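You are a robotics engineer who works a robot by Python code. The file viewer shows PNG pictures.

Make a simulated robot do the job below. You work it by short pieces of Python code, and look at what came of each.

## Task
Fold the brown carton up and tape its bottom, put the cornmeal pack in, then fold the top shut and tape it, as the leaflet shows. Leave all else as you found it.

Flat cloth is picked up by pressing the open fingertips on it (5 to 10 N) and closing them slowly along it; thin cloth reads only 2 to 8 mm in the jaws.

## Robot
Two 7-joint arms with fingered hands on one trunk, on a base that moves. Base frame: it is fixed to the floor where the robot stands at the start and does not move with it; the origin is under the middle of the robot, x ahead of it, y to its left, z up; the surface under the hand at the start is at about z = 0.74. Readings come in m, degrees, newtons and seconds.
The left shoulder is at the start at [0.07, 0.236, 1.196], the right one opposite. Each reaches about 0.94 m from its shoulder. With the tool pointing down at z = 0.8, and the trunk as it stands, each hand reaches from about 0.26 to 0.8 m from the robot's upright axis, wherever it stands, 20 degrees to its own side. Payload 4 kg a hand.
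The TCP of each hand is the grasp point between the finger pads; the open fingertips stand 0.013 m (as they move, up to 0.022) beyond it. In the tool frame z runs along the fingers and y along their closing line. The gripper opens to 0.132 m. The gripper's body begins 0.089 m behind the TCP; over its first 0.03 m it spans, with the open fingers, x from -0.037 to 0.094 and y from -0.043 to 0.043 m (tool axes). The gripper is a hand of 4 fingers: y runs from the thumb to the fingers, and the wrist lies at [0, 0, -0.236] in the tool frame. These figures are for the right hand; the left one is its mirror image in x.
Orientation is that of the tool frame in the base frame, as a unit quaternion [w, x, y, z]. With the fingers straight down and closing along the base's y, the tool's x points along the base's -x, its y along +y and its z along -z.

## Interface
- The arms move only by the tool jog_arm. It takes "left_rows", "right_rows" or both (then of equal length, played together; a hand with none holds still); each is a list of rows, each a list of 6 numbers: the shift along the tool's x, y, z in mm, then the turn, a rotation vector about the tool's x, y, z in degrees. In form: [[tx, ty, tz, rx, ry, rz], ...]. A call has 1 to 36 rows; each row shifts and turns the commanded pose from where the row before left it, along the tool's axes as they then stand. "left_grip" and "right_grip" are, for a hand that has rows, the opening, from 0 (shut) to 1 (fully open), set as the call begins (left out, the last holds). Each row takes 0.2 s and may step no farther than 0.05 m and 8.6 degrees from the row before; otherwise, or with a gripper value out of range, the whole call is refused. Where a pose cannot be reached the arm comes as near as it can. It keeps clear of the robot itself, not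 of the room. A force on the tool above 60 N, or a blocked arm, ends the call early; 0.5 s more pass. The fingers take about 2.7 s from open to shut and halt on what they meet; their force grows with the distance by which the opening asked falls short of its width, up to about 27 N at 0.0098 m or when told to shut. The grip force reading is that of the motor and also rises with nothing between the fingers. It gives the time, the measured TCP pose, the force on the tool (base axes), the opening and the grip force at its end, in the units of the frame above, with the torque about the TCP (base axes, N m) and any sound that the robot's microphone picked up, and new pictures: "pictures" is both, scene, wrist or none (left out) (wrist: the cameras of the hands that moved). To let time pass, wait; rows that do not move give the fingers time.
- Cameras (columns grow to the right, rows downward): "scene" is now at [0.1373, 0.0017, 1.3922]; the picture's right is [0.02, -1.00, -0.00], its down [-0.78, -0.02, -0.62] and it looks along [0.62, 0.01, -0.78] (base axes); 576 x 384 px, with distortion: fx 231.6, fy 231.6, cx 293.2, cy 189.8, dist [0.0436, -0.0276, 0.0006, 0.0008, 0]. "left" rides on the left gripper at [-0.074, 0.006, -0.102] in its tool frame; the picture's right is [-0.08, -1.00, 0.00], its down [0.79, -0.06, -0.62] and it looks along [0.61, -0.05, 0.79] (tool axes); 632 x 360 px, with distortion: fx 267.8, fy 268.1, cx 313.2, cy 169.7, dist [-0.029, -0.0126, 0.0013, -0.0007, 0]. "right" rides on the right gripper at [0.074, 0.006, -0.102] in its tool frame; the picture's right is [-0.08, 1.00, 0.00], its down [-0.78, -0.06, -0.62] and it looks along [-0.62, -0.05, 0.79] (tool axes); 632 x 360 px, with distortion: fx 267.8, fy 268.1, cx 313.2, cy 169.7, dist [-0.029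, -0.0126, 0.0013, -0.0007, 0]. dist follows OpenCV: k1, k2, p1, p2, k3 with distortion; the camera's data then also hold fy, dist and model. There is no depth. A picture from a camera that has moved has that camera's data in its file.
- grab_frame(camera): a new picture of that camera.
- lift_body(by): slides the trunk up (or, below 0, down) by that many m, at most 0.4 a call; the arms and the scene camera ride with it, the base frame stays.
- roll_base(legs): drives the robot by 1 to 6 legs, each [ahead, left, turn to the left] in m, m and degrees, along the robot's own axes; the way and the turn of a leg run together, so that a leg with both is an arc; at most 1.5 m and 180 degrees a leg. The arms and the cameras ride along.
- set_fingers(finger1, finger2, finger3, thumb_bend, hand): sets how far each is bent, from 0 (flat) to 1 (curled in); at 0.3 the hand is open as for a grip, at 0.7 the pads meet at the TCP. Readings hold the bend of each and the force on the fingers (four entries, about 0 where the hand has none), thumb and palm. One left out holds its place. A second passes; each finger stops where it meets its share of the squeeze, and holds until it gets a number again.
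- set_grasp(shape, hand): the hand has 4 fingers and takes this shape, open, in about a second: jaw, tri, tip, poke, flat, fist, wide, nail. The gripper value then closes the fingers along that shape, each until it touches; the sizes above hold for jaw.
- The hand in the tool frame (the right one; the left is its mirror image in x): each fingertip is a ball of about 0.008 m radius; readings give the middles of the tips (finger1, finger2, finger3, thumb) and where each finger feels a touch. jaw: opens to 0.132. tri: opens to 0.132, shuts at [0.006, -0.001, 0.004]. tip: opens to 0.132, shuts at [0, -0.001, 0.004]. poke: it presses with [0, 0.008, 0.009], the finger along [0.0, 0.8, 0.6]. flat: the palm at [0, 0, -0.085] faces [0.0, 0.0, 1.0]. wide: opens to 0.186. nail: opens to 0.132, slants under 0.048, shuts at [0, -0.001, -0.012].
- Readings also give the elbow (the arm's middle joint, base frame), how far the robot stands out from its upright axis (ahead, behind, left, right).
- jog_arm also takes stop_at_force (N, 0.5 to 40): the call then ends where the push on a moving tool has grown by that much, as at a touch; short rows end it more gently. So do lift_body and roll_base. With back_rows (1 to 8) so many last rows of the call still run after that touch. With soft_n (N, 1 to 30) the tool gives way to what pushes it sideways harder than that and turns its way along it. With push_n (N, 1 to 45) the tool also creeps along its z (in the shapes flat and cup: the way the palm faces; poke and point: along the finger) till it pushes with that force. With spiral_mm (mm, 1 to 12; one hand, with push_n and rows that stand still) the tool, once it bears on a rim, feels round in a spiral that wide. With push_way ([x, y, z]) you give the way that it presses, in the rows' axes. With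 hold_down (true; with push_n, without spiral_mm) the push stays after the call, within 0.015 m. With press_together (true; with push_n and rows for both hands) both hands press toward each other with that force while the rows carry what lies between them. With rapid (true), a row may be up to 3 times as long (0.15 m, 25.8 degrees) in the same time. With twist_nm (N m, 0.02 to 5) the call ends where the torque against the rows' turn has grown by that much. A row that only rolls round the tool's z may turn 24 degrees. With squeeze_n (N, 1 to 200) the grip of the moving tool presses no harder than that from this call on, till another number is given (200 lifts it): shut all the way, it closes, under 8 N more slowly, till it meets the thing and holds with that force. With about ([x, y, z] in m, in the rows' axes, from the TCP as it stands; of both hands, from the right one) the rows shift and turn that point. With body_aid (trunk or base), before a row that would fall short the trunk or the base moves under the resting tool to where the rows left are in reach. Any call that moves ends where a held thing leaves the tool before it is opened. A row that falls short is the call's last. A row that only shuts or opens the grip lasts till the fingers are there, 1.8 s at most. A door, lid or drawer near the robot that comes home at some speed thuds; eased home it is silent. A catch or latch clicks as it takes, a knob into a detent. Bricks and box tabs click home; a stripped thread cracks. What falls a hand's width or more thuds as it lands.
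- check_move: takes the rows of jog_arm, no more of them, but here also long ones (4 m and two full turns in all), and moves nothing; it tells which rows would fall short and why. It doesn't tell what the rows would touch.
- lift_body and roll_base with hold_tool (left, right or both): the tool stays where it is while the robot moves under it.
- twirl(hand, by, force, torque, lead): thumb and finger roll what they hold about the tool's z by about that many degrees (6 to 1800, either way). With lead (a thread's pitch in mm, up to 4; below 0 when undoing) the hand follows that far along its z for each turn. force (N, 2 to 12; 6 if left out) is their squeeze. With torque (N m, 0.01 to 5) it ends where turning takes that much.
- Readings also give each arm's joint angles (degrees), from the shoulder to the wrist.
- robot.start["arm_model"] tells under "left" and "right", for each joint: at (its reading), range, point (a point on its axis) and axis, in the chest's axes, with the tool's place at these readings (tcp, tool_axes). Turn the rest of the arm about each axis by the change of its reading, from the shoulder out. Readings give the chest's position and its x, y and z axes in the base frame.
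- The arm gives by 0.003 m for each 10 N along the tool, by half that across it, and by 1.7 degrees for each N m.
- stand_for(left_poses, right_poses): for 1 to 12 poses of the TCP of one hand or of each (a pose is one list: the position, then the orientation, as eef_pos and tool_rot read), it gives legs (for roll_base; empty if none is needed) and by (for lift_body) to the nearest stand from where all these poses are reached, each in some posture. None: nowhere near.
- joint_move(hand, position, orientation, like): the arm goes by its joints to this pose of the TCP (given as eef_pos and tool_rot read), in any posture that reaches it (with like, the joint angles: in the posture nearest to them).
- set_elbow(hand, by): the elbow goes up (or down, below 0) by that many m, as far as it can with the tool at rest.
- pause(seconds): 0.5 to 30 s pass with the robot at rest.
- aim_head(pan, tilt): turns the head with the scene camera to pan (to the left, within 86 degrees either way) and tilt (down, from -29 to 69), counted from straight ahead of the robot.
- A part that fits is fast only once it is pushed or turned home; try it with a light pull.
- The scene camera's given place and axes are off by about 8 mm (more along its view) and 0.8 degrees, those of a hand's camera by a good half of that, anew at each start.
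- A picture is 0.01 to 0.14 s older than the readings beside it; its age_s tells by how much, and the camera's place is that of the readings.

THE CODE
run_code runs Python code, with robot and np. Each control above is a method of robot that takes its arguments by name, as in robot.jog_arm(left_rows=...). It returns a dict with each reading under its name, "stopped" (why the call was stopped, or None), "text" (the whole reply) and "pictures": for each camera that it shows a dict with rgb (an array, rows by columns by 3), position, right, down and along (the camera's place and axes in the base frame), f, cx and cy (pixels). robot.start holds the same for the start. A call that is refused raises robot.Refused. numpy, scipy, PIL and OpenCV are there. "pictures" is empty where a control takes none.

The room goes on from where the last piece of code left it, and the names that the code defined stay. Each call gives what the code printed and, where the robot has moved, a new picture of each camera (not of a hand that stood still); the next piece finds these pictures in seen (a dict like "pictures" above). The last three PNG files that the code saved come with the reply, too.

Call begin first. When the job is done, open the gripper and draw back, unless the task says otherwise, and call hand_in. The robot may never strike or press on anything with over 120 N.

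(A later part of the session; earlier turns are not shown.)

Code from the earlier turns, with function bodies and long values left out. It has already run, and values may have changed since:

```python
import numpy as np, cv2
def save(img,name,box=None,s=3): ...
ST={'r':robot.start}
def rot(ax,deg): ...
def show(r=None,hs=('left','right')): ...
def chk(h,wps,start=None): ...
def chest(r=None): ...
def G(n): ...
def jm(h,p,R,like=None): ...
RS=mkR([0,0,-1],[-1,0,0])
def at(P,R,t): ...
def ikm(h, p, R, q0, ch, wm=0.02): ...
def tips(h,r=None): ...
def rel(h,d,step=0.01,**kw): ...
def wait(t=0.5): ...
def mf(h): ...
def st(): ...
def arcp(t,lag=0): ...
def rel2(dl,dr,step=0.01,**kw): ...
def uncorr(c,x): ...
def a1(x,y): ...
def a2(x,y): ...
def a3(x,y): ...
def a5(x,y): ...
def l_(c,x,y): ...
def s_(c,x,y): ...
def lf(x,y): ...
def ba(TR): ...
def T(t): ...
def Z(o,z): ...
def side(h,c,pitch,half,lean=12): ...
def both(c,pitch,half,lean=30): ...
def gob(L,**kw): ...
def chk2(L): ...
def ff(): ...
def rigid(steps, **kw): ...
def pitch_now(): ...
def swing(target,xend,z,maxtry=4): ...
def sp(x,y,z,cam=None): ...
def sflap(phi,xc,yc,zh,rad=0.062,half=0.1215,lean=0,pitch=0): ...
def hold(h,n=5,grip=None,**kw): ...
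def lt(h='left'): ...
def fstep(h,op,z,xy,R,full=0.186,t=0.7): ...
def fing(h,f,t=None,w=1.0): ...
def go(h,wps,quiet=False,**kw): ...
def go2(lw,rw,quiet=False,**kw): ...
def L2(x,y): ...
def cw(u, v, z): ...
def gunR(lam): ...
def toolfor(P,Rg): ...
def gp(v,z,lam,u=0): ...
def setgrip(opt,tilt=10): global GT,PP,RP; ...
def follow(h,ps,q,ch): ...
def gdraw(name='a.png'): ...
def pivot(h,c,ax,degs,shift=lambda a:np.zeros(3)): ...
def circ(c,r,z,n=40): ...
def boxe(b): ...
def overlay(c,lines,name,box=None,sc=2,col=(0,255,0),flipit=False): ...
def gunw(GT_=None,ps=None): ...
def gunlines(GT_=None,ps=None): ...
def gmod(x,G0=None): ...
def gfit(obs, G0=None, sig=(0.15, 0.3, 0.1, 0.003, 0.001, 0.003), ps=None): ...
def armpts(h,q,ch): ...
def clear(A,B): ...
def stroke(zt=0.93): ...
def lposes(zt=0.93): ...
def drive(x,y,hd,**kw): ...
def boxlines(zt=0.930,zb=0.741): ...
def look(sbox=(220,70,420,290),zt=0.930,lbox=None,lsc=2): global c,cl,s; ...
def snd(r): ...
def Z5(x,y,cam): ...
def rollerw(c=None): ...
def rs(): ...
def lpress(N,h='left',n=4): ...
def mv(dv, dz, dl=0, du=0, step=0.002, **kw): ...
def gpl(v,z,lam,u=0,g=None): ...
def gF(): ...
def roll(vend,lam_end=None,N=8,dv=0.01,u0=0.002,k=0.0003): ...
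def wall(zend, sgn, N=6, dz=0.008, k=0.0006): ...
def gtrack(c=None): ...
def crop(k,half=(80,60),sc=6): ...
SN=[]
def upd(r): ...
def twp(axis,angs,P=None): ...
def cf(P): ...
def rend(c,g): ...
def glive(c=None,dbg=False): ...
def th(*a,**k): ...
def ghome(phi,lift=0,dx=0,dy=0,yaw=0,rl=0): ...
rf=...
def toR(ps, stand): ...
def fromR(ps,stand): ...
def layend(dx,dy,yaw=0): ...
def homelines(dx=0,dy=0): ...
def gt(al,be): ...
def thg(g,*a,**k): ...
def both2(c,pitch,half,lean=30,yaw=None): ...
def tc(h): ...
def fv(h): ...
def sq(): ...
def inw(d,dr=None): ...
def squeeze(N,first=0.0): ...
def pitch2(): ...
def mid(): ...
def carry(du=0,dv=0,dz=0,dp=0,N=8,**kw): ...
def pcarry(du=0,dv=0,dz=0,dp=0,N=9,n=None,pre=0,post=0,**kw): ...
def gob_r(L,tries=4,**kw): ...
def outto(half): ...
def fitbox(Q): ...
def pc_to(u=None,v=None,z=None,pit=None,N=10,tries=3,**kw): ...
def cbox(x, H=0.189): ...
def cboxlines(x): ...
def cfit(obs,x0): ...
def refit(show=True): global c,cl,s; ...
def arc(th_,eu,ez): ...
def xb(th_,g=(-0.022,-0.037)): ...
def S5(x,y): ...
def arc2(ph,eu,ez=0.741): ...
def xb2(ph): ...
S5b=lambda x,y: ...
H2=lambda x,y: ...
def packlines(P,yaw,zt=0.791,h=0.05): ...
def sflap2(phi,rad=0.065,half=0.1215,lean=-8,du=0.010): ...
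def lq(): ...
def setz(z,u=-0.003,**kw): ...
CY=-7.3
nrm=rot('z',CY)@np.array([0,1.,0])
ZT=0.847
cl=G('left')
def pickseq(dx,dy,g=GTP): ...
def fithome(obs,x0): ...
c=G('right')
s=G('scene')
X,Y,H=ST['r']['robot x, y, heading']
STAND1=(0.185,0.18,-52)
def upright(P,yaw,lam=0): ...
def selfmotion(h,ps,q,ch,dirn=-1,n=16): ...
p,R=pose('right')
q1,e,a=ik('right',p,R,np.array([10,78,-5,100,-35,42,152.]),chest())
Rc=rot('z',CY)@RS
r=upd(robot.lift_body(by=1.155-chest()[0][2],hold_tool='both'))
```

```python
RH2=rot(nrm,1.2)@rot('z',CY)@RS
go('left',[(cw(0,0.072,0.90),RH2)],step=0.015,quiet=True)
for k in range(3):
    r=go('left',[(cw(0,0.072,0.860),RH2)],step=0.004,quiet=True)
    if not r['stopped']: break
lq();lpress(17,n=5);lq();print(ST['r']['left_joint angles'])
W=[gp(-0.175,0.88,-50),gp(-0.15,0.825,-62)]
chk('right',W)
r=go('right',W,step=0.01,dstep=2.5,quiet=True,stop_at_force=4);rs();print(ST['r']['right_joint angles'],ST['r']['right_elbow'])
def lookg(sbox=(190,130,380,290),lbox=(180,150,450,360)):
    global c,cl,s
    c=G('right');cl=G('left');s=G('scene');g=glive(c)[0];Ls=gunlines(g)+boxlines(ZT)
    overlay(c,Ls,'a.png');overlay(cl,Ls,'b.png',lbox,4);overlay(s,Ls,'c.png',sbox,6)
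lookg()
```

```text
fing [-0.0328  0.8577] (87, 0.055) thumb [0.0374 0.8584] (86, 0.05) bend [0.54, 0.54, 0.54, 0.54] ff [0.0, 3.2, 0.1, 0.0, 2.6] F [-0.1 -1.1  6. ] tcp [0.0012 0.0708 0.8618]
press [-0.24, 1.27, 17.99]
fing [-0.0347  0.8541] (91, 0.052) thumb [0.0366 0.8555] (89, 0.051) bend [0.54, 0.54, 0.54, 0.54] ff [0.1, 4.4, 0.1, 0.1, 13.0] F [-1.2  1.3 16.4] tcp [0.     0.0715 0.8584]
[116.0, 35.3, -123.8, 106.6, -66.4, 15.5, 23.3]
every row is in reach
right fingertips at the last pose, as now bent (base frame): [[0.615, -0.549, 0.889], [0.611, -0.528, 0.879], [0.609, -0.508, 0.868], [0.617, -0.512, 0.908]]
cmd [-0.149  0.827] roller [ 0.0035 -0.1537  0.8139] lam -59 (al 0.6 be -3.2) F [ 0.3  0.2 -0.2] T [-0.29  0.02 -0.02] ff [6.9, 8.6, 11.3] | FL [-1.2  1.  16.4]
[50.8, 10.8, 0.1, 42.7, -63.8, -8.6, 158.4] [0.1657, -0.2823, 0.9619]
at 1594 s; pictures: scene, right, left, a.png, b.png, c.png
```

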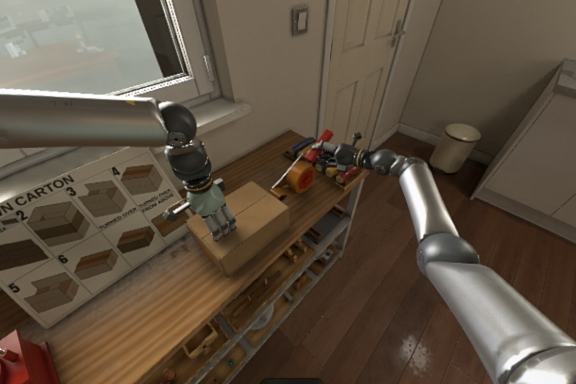

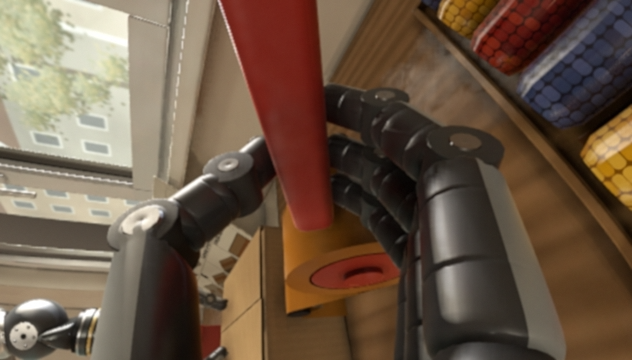

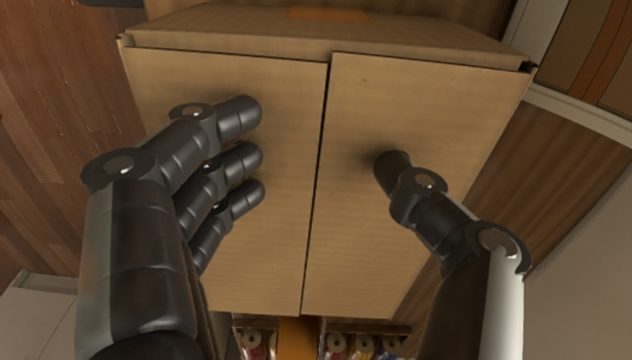

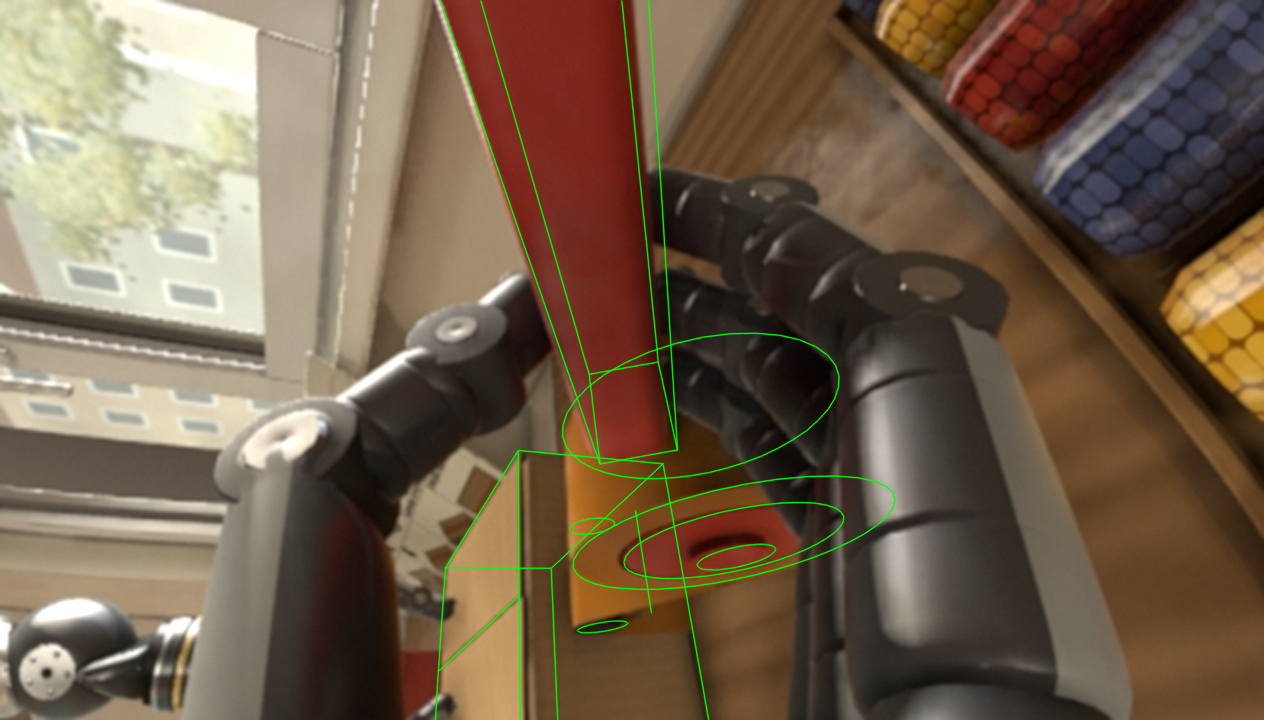

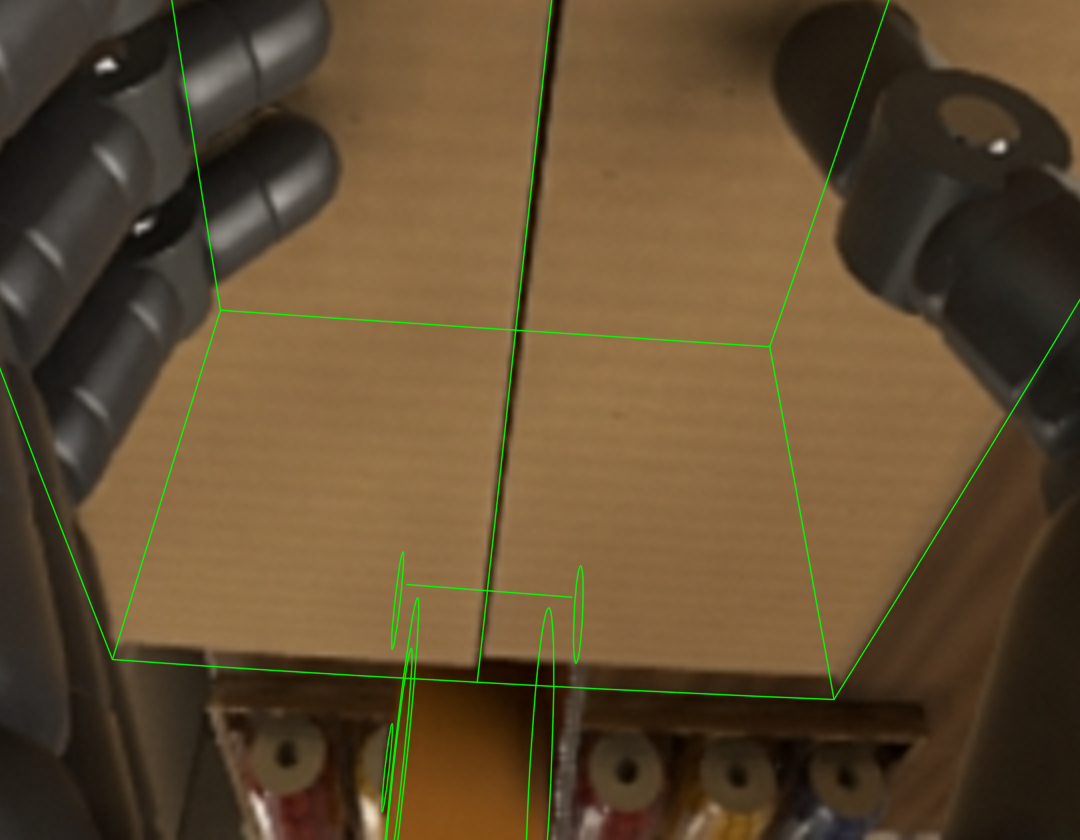

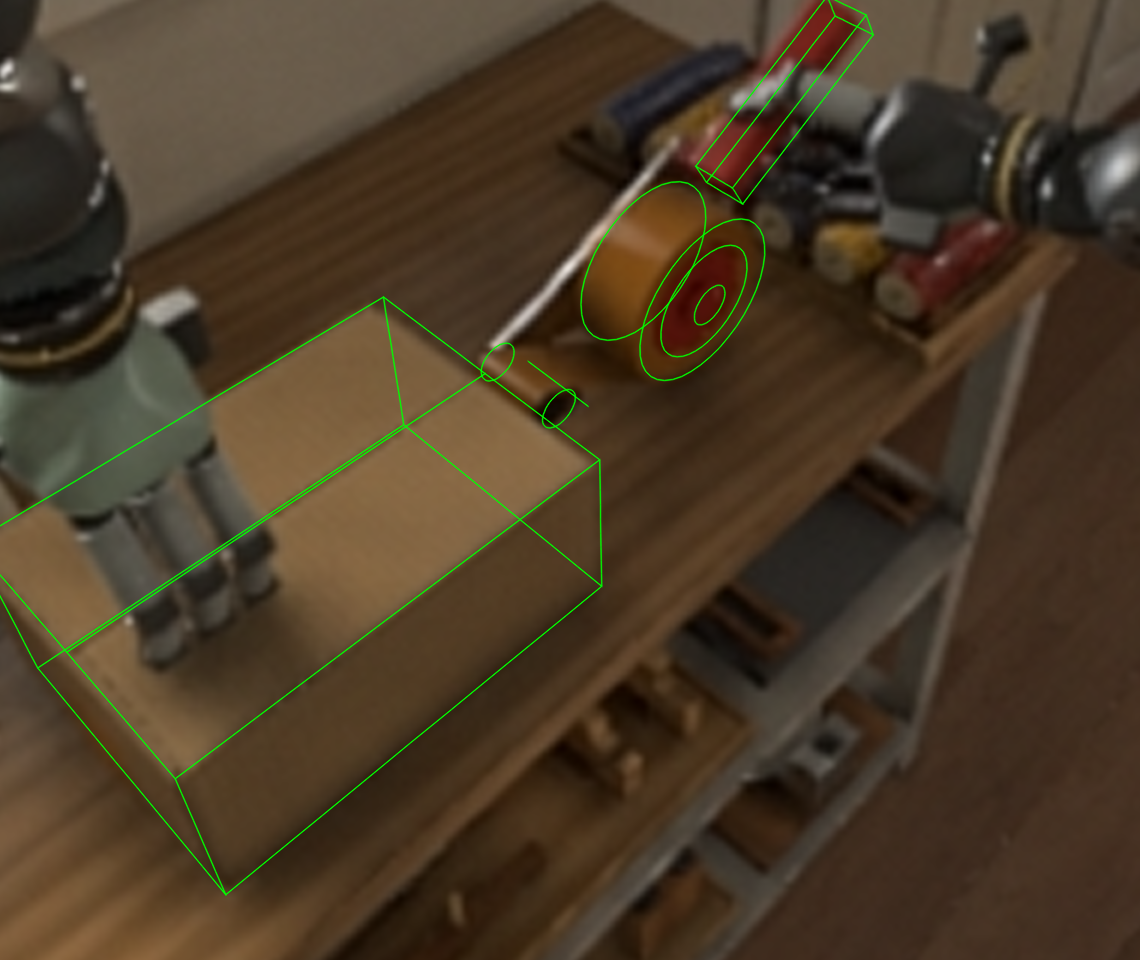

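```python
def rollbot():
    P,Rg=gunw(glive()[0]);return (P+Rg@np.array([0.104,0.06,0]))[2]-0.055
d=rs();mv(-0.140-d[1],0.803-d[2],dl=2,du=-d[0],stop_at_force=3);d=rs();print('roll bottom',rollbot().round(4))
n0=len(SN)
for i in range(12):
    F=gF()
    if -F[1]>6: break
    mv(0.003 if -F[1]<4 else 0.002,float(np.clip(0.798-d[2],0,0.002)));d=rs();print('   roll bottom',rollbot().round(4),SN[n0:])
lookg()
```

```text
cmd [-0.149  0.827] roller [ 0.0035 -0.1536  0.8139] lam -59 (al 0.7 be -3.2) F [ 0.2 -0.  -0. ] T [-0.3  -0.03  0.02] ff [6.8, 8.7, 11.2] | FL [-0.8  0.6 16.6]
cmd [-0.133  0.815] roller [-0.0032 -0.1383  0.802 ] lam -57 (al -0.0 be -3.3) F [ 0.1 -0.8  0.1] T [-0.32  0.01 -0.01] ff [6.6, 8.7, 11.9] | FL [-1.1  1.3 16.7]
roll bottom 0.7543
cmd [-0.13   0.814] roller [-0.0031 -0.1384  0.7952] lam -55 (al 0.5 be -5.2) F [ 0.4 -2.4  0.5] T [-0.45  0.01  0.03] ff [6.2, 9.0, 12.6] | FL [-0.9  1.4 16.7]
   roll bottom 0.7516 []
cmd [-0.13   0.816] roller [-0.003  -0.1393  0.7956] lam -54 (al 0.7 be -5.7) F [-0.  -3.2  0.6] T [-0.54  0.01  0.01] ff [6.1, 9.3, 13.2] | FL [-1.   1.3 16.9]
   roll bottom 0.7534 []
   SOUND heard rip
cmd [-0.127  0.816] roller [-0.0029 -0.1393  0.7904] lam -52 (al 0.6 be -7.5) F [-0.3 -4.2  0.5] T [-0.61  0.02  0.04] ff [5.7, 9.6, 14.5] | FL [-1.1  1.4 16.5]
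   roll bottom 0.7522 [(1600.6, 'heard: rip')]
cmd [-0.126  0.819] roller [-0.0007 -0.1393  0.7902] lam -51 (al 1.4 be -8.2) F [-0.1 -4.8  0.4] T [-0.61  0.    0.09] ff [5.2, 9.9, 15.2] | FL [-0.9  1.6 17. ]
   roll bottom 0.7538 [(1600.6, 'heard: rip')]
cmd [-0.125  0.82 ] roller [-0.001  -0.139   0.7901] lam -51 (al 1.5 be -8.6) F [ 0.3 -5.1  0.8] T [-0.7   0.03  0.04] ff [4.4, 9.9, 16.0] | FL [-0.7  1.3 16.9]
   roll bottom 0.7547 [(1600.6, 'heard: rip')]
cmd [-0.124  0.823] roller [-0.0009 -0.1389  0.7913] lam -50 (al 1.5 be -9.2) F [-0.2 -5.8  1. ] T [-0.72  0.03  0.05] ff [4.2, 10.0, 17.0] | FL [-1.1  1.9 17. ]
   roll bottom 0.7572 [(1600.6, 'heard: rip')]
cmd [-0.12   0.824] roller [-0.0005 -0.1387  0.787 ] lam -48 (al 1.9 be -10.9) F [ 0.2 -5.6  0.7] T [-0.78  0.    0.05] ff [3.9, 10.2, 17.7] | FL [-1.4  1.8 16.5]
   roll bottom 0.7569 [(1600.6, 'heard: rip')]
cmd [-0.12   0.825] roller [-0.0004 -0.1395  0.7872] lam -48 (al 1.8 be -11.3) F [-0.2 -5.9  0.2] T [-0.85  0.04  0.06] ff [3.3, 10.4, 17.9] | FL [-1.3  1.7 17.2]
   roll bottom 0.7577 [(1600.6, 'heard: rip')]
cmd [-0.118  0.828] roller [-0.0019 -0.1387  0.7878] lam -47 (al 1.5 be -12.3) F [ 0.1 -5.9  0.5] T [-0.85  0.02  0.07] ff [3.2, 10.5, 18.3] | FL [-1.3  2.  17. ]
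   roll bottom 0.7604 [(1600.6, 'heard: rip')]
cmd [-0.115  0.831] roller [-0.0006 -0.138   0.7866] lam -46 (al 2.5 be -13.4) F [ 0.1 -6.8  1.1] T [-0.9   0.01  0.07] ff [2.9, 10.3, 19.9] | FL [-1.3  1.6 16.6]
   roll bottom 0.7616 [(1600.6, 'heard: rip')]
at 1610 s; pictures: scene, right, a.png, b.png, c.png
```

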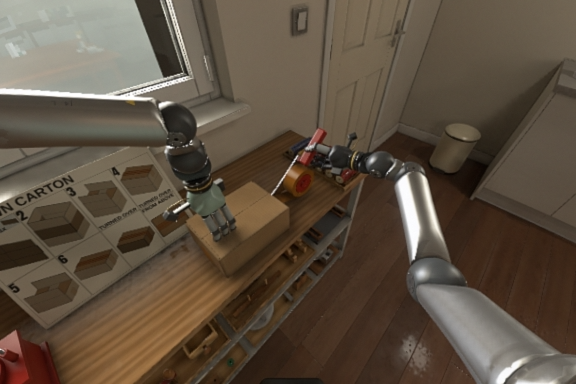

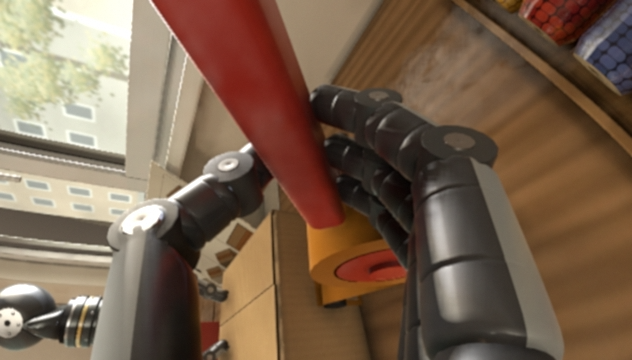

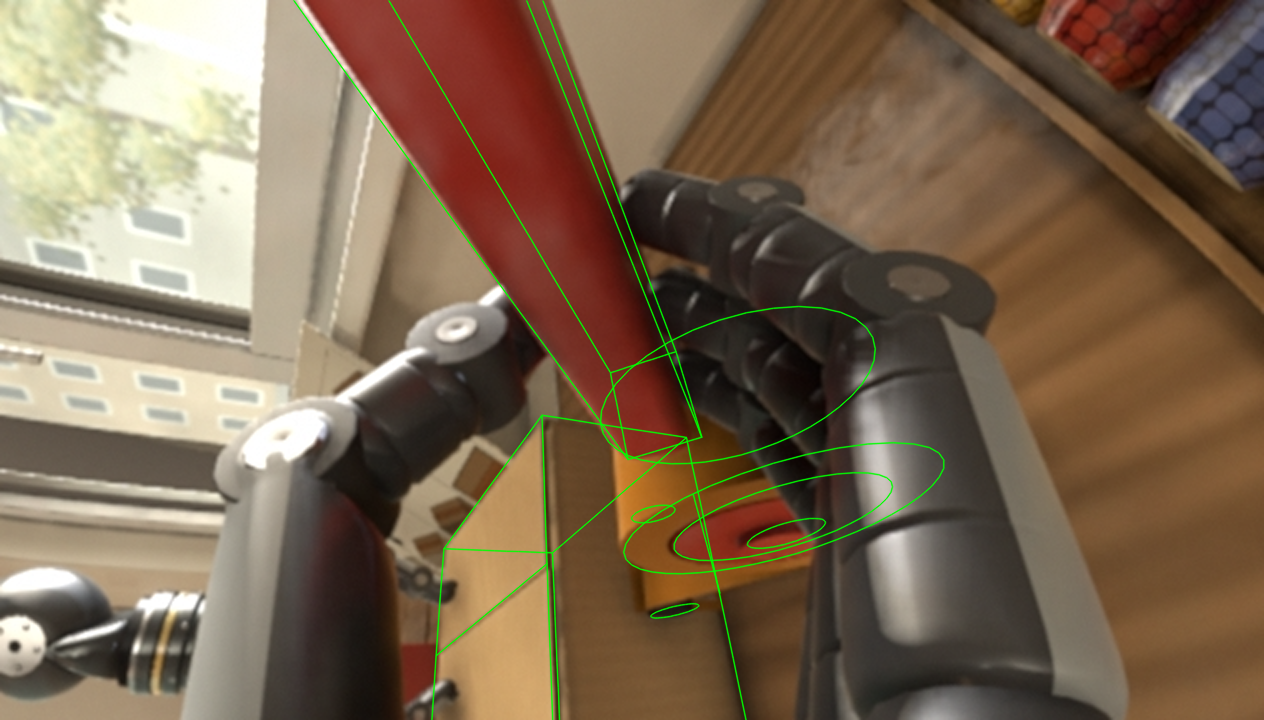

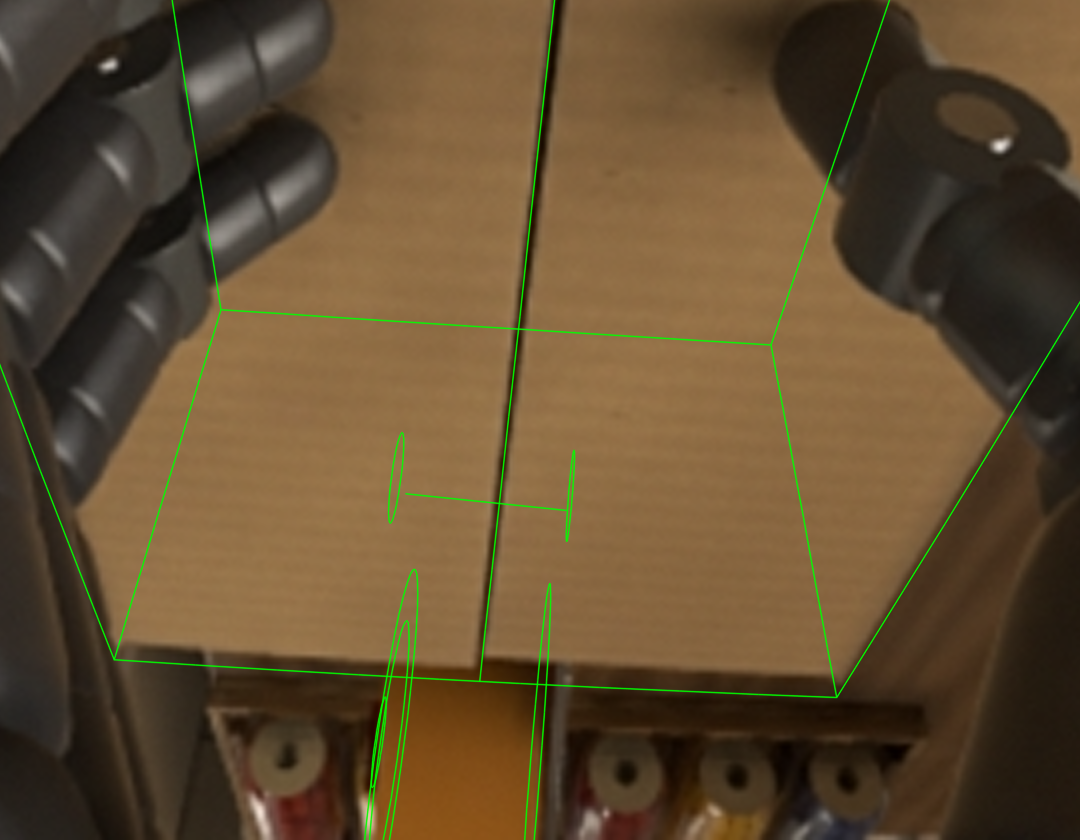

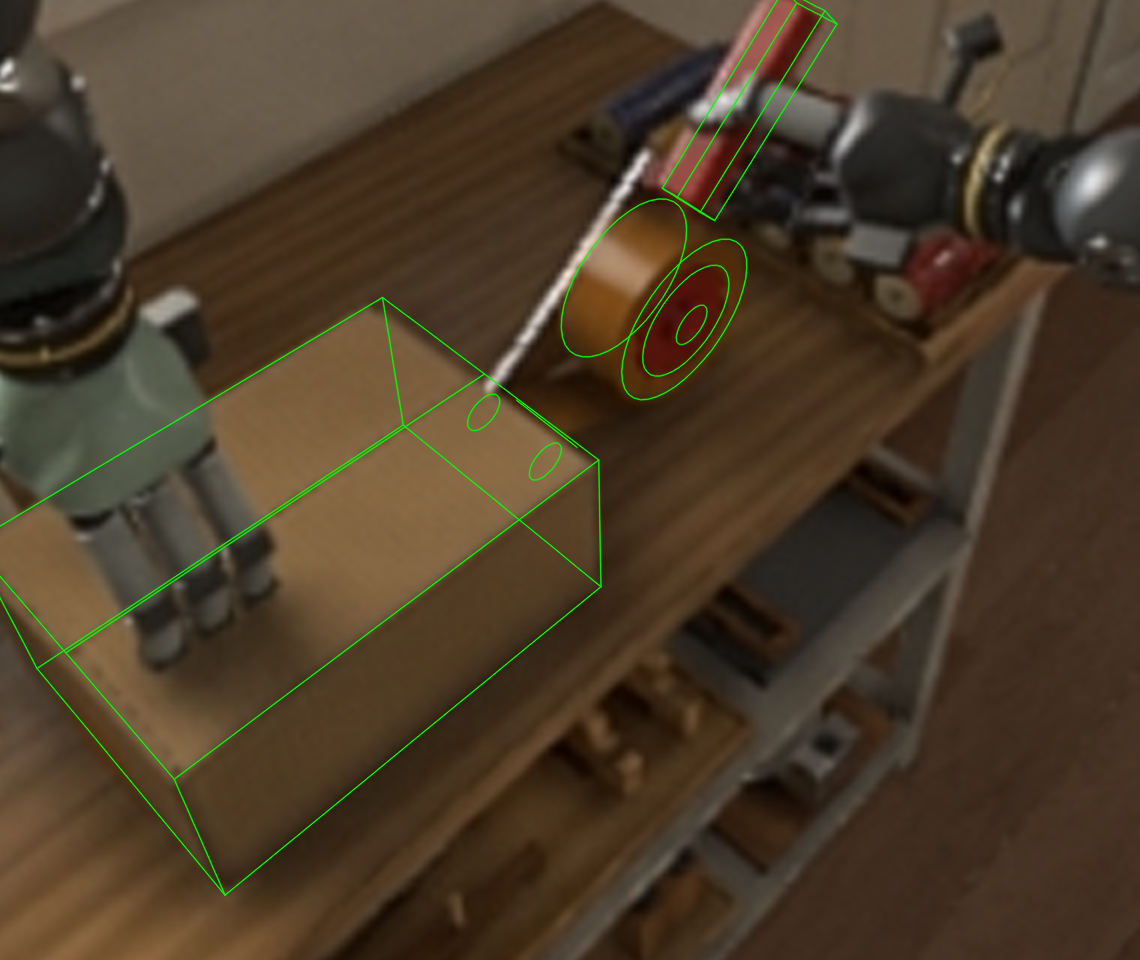

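```python
for i in range(12):
    F=gF();f=-F[1];P,Rg=gunw(glive()[0]);lam=np.degrees(np.arctan2(Rg[:,0]@nrm,Rg[2,0]))
    if d[2]>0.832: break
    mv(float(np.clip((5.3-f)*0.0012,-0.002,0.002)),0.004 if f>4.3 else 0.0,dl=-2.5 if lam>-60 else 0,du=float(np.clip(-d[0]*0.3,-0.001,0.001)),step=0.002);d=rs();print('   roll bottom',rollbot().round(4))
print(SN[n0:],ST['r']['right_joint angles']);lookg()
```

```text
cmd [-0.118  0.836] roller [ 0.0034 -0.1402  0.7898] lam -48 (al 3.3 be -13.7) F [ 0.1 -4.7 -0.5] T [-0.86  0.01  0.02] ff [3.0, 10.3, 19.0] | FL [-0.7  1.4 16.5]
   roll bottom 0.76
   SOUND heard snap, rip
cmd [-0.121  0.839] roller [ 0.0037 -0.1399  0.7945] lam -51 (al 3.6 be -12.8) F [ 0.2 -3.9 -0.1] T [-0.76 -0.01  0.  ] ff [2.8, 10.3, 18.0] | FL [-0.7  1.4 16.5]
   roll bottom 0.7581
cmd [-0.121  0.84 ] roller [ 0.0037 -0.1385  0.794 ] lam -53 (al 3.3 be -13.1) F [-0.1 -6.1  0.2] T [-0.84  0.01  0.04] ff [2.4, 10.5, 19.1] | FL [-1.1  1.7 16.7]
   roll bottom 0.753
   SOUND heard snap, rip, snap, rip
cmd [-0.124  0.844] roller [ 0.0031 -0.1396  0.7964] lam -55 (al 4.1 be -13.4) F [-0.2 -5.4 -0.5] T [-0.82  0.03  0.03] ff [1.7, 10.8, 19.5] | FL [-0.8  2.3 17.4]
   roll bottom 0.7514
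cmd [-0.126  0.85 ] roller [ 0.0043 -0.1396  0.7999] lam -58 (al 4.5 be -13.8) F [ 0.4 -4.7 -0.5] T [-0.74 -0.   -0.01] ff [2.2, 10.6, 18.5] | FL [-0.9  1.8 16.6]
   roll bottom 0.7497
cmd [-0.128  0.856] roller [ 0.0032 -0.1394  0.8058] lam -61 (al 4.0 be -13.6) F [-0.2 -4.9 -0.6] T [-0.75 -0.03 -0.02] ff [2.4, 10.7, 18.6] | FL [-0.9  2.  16.6]
   roll bottom 0.7499
   SOUND heard rip
cmd [-0.127  0.859] roller [ 0.0044 -0.1394  0.8075] lam -60 (al 4.5 be -14.1) F [ 0.2 -5.3 -0.4] T [-0.8   0.03 -0.03] ff [2.6, 10.7, 18.9] | FL [-0.7  1.6 16.5]
   roll bottom 0.753
cmd [-0.131  0.865] roller [ 0.0051 -0.1403  0.8152] lam -63 (al 5.5 be -13.4) F [ 0.1 -5.7 -0.1] T [-0.72  0.02 -0.01] ff [3.3, 10.2, 18.3] | FL [-0.9  2.1 17.3]
   roll bottom 0.7535
cmd [-0.131  0.868] roller [ 0.0045 -0.1402  0.8183] lam -63 (al 5.4 be -13.3) F [-0.1 -4.7 -0.3] T [-0.7   0.01 -0.05] ff [3.4, 10.3, 17.9] | FL [-0.9  1.8 16.9]
   roll bottom 0.7568
cmd [-0.13   0.871] roller [ 0.0033 -0.1396  0.819 ] lam -63 (al 5.4 be -14.0) F [ 0.6 -5.5  0.1] T [-0.77  0.02 -0.04] ff [3.3, 10.3, 19.2] | FL [-0.9  2.2 17.1]
   roll bottom 0.7585
cmd [-0.131  0.877] roller [ 0.0043 -0.1406  0.8257] lam -63 (al 5.9 be -13.7) F [-0.  -5.8 -0.2] T [-0.7   0.   -0.03] ff [3.6, 9.9, 18.4] | FL [-0.7  2.  17.1]
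   roll bottom 0.7648
   SOUND heard rip
cmd [-0.13   0.878] roller [ 0.0022 -0.139   0.8297] lam -64 (al 5.3 be -13.0) F [ 0.3 -4.7 -0.6] T [-0.72  0.04  0.  ] ff [3.5, 10.0, 18.4] | FL [-0.8  2.3 16.6]
   roll bottom 0.7674
[(1600.6, 'heard: rip'), (1612.7, 'heard: snap, rip'), (1615.8, 'heard: snap, rip, snap, rip'), (1620.3, 'heard: rip'), (1627.7, 'heard: rip')] [49.9, 8.8, 9.8, 40.8, -70.0, -12.2, 166.9]
at 1628 s; pictures: scene, right, a.png, b.png, c.png
```

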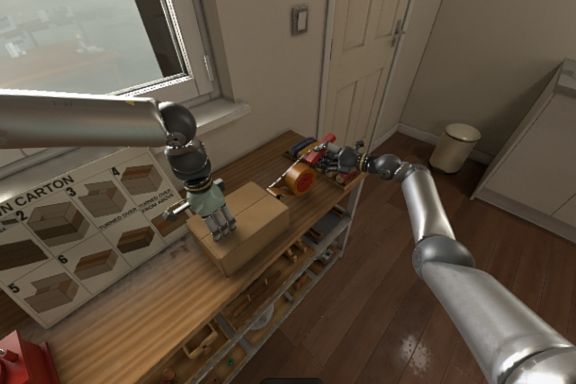

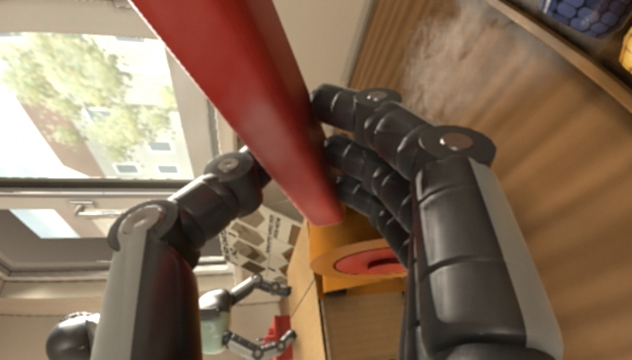

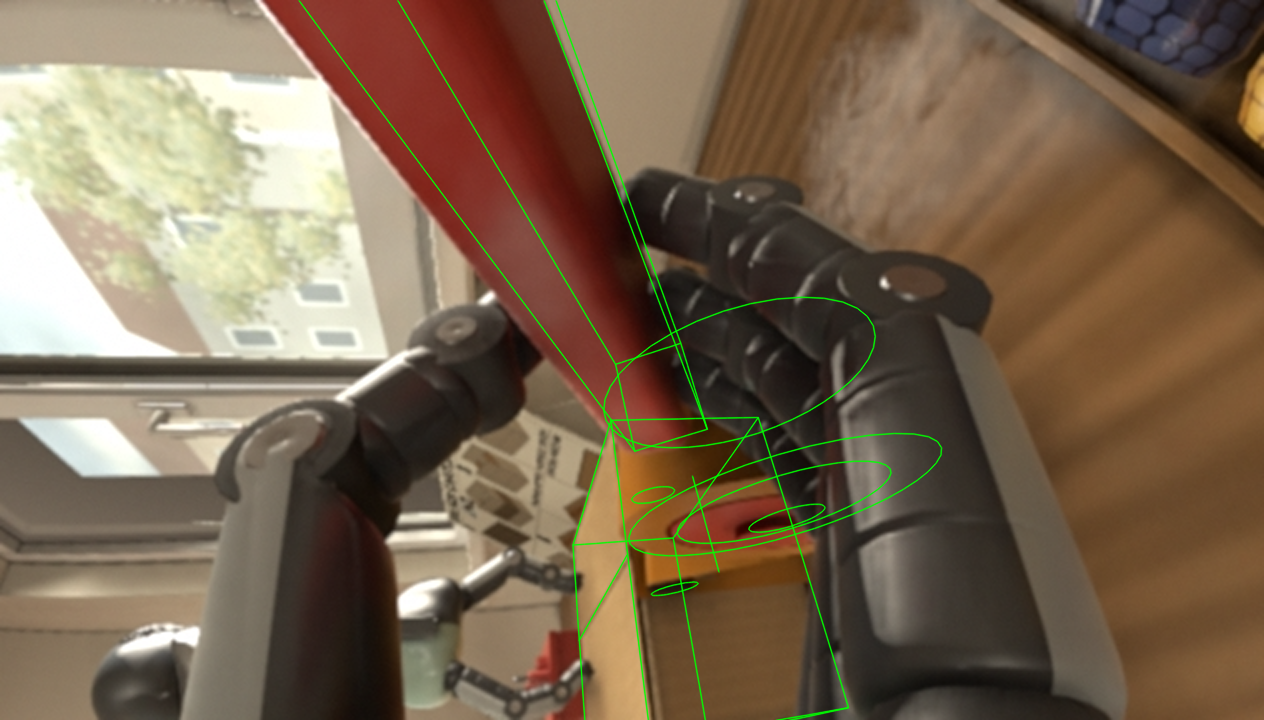

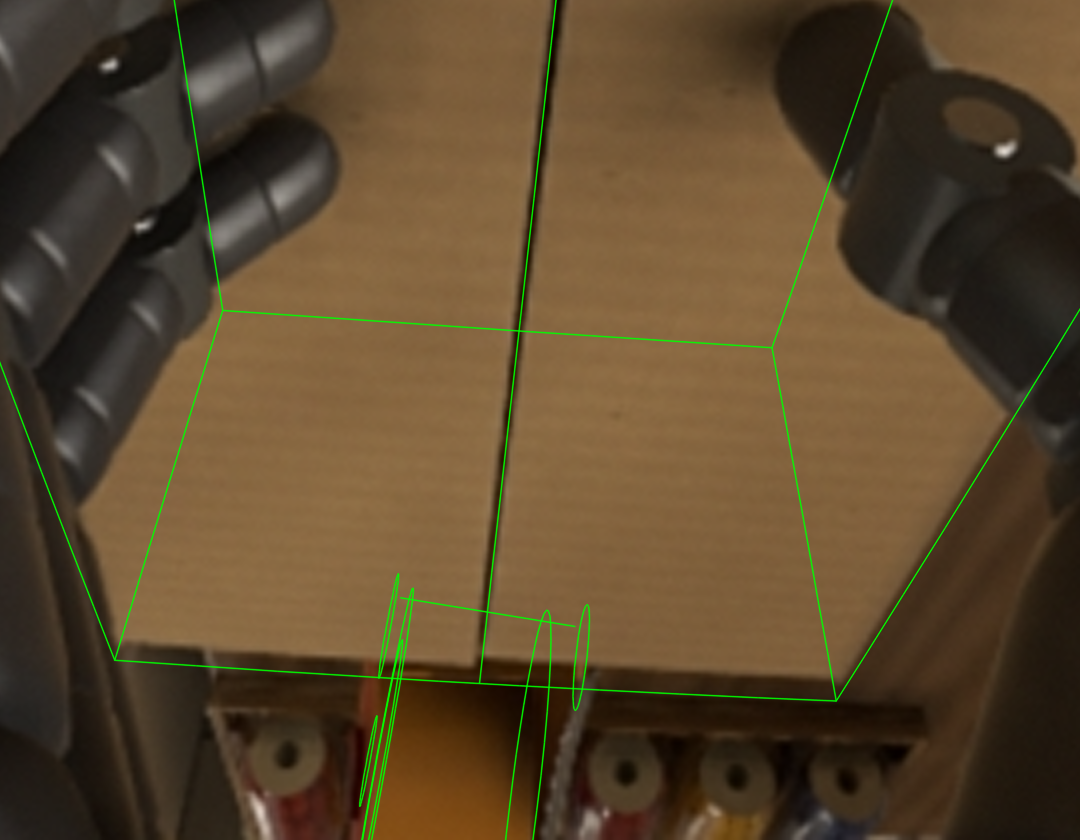

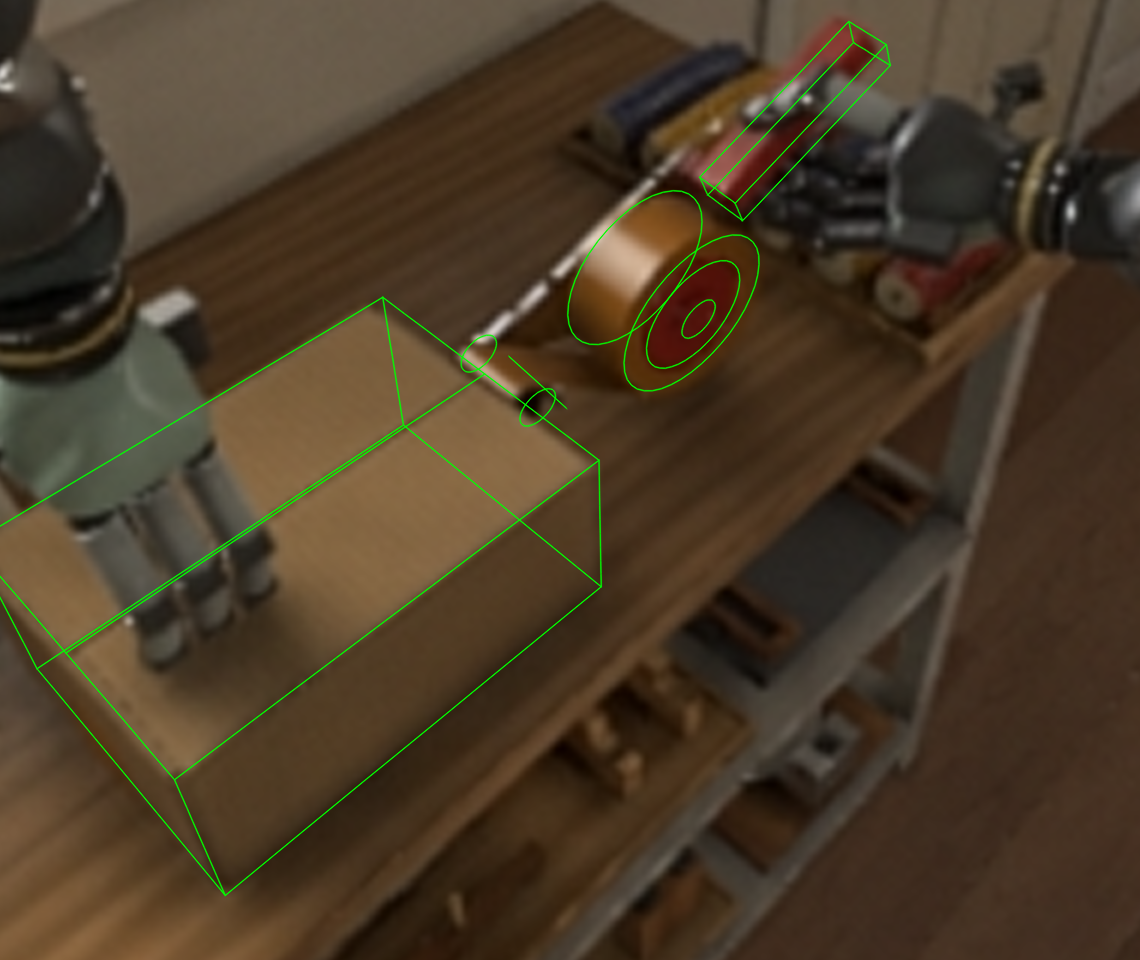

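```python
n1=len(SN)
for i in range(10):
    F=gF();f=-F[1]
    if d[2]>0.857: break
    mv(float(np.clip((5.0-f)*0.0012,-0.002,0.001)) if d[2]<0.842 else 0,0.004,du=float(np.clip(-d[0]*0.3,-0.001,0.001)),step=0.002);d=rs()
print(SN[n1:],ST['r']['right_joint angles']);lookg()
```

```text
cmd [-0.13   0.882] roller [ 0.0027 -0.1395  0.8317] lam -63 (al 5.7 be -13.5) F [ 0.1 -5.3 -0.6] T [-0.73  0.02 -0.05] ff [3.5, 10.1, 18.7] | FL [-0.7  1.8 16.6]
cmd [-0.13   0.889] roller [-0.005  -0.1394  0.8392] lam -63 (al 3.9 be -13.4) F [ 0.1 -4.4  0.1] T [-0.62  0.   -0.01] ff [3.4, 9.9, 17.4] | FL [-1.   2.  16.4]
cmd [-0.131  0.891] roller [-0.0046 -0.1392  0.8422] lam -64 (al 3.1 be -13.1) F [-0.2 -4.6 -0.6] T [-0.62  0.06 -0.02] ff [3.3, 9.8, 17.8] | FL [-0.9  1.4 16.5]
cmd [-0.126  0.9  ] roller [ 0.011  -0.1281  0.8855] lam -74 (al 6.4 be -2.9) F [-0.2 -0.1  0. ] T [-0.35  0.03  0.03] ff [3.8, 7.8, 15.1] | FL [-1.5  0.8 16.5]
[] [50.1, 8.4, 10.5, 43.4, -71.1, -13.7, 170.1]
at 1634 s; pictures: scene, right, a.png, b.png, c.png
```

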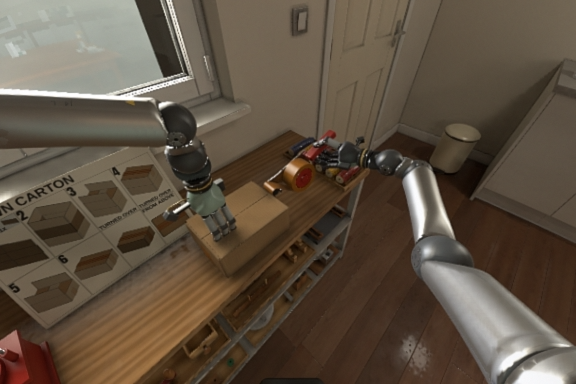

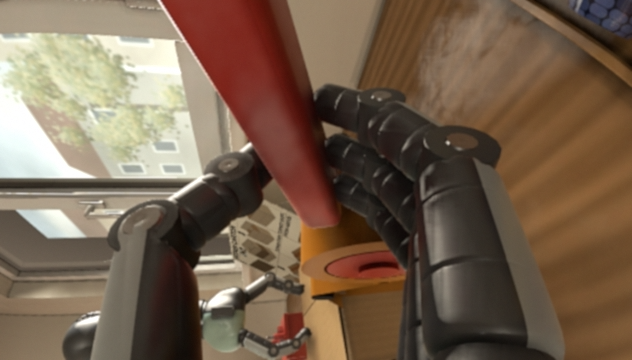

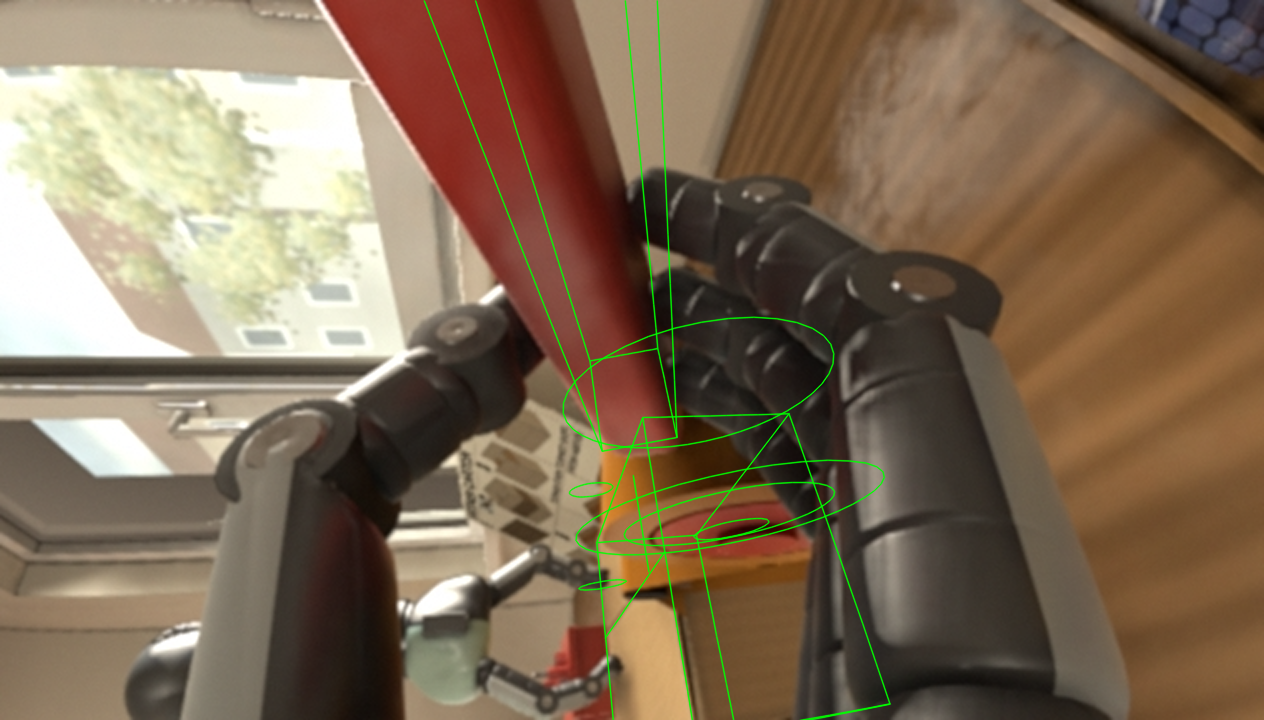

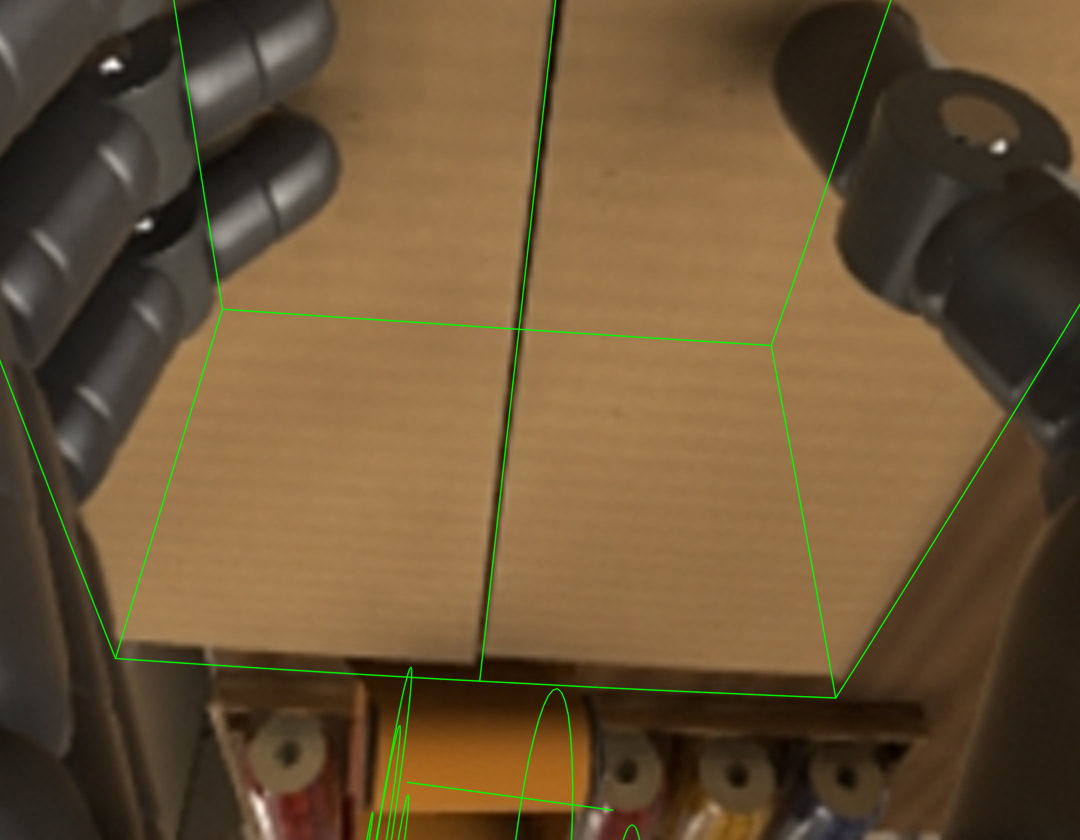

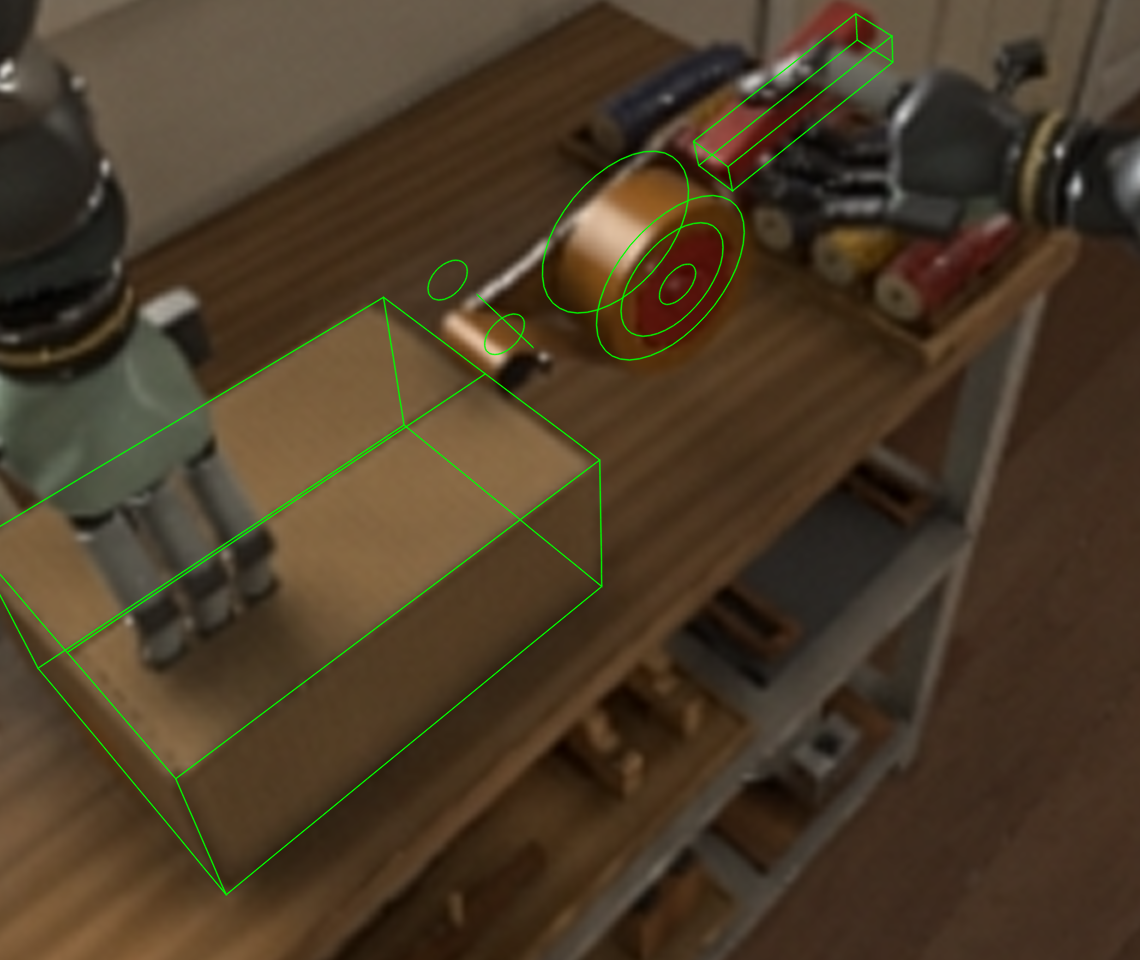

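```python
save(c['rgb'],'a.png',(270,220,420,330),8);save(s['rgb'],'c.png',(250,140,340,210),12);save(cl['rgb'],'b.png',(240,290,360,360),9)
print(c['rgb'][292:303,308:338:2,0])
```

```text
[[191 201 206 192 184 180 179 176 165 154 145 124 103  99 102]
 [192 200 207 190 176 168 161 151 129 104  90  71  54  66  75]
 [191 197 195 170 148 124 108  97  76  51  34  26  26  56  66]
 [191 190 161 122  97  73  54  44  36  24  19  16  22  55  66]
 [191 182 118  67  55  46  40  38  35  35  34  30  31  58  69]
 [189 179  97  49  43  45  46  46  45  47  46  45  44  61  70]
 [189 184 117  73  57  57  57  59  58  61  60  56  60  70  76]
 [188 191 160 113 106 106 106 107 110 115  96  70  68  76  80]
 [187 194 189 151 169 172 170 172 173 173 149 101  78  77  82]
 [186 193 193 173 200 206 204 202 202 202 187 142 102  82  85]
 [187 193 183 182 209 213 212 211 208 206 200 177 141  99  88]]
at 1634 s; pictures: a.png, c.png, b.png
```

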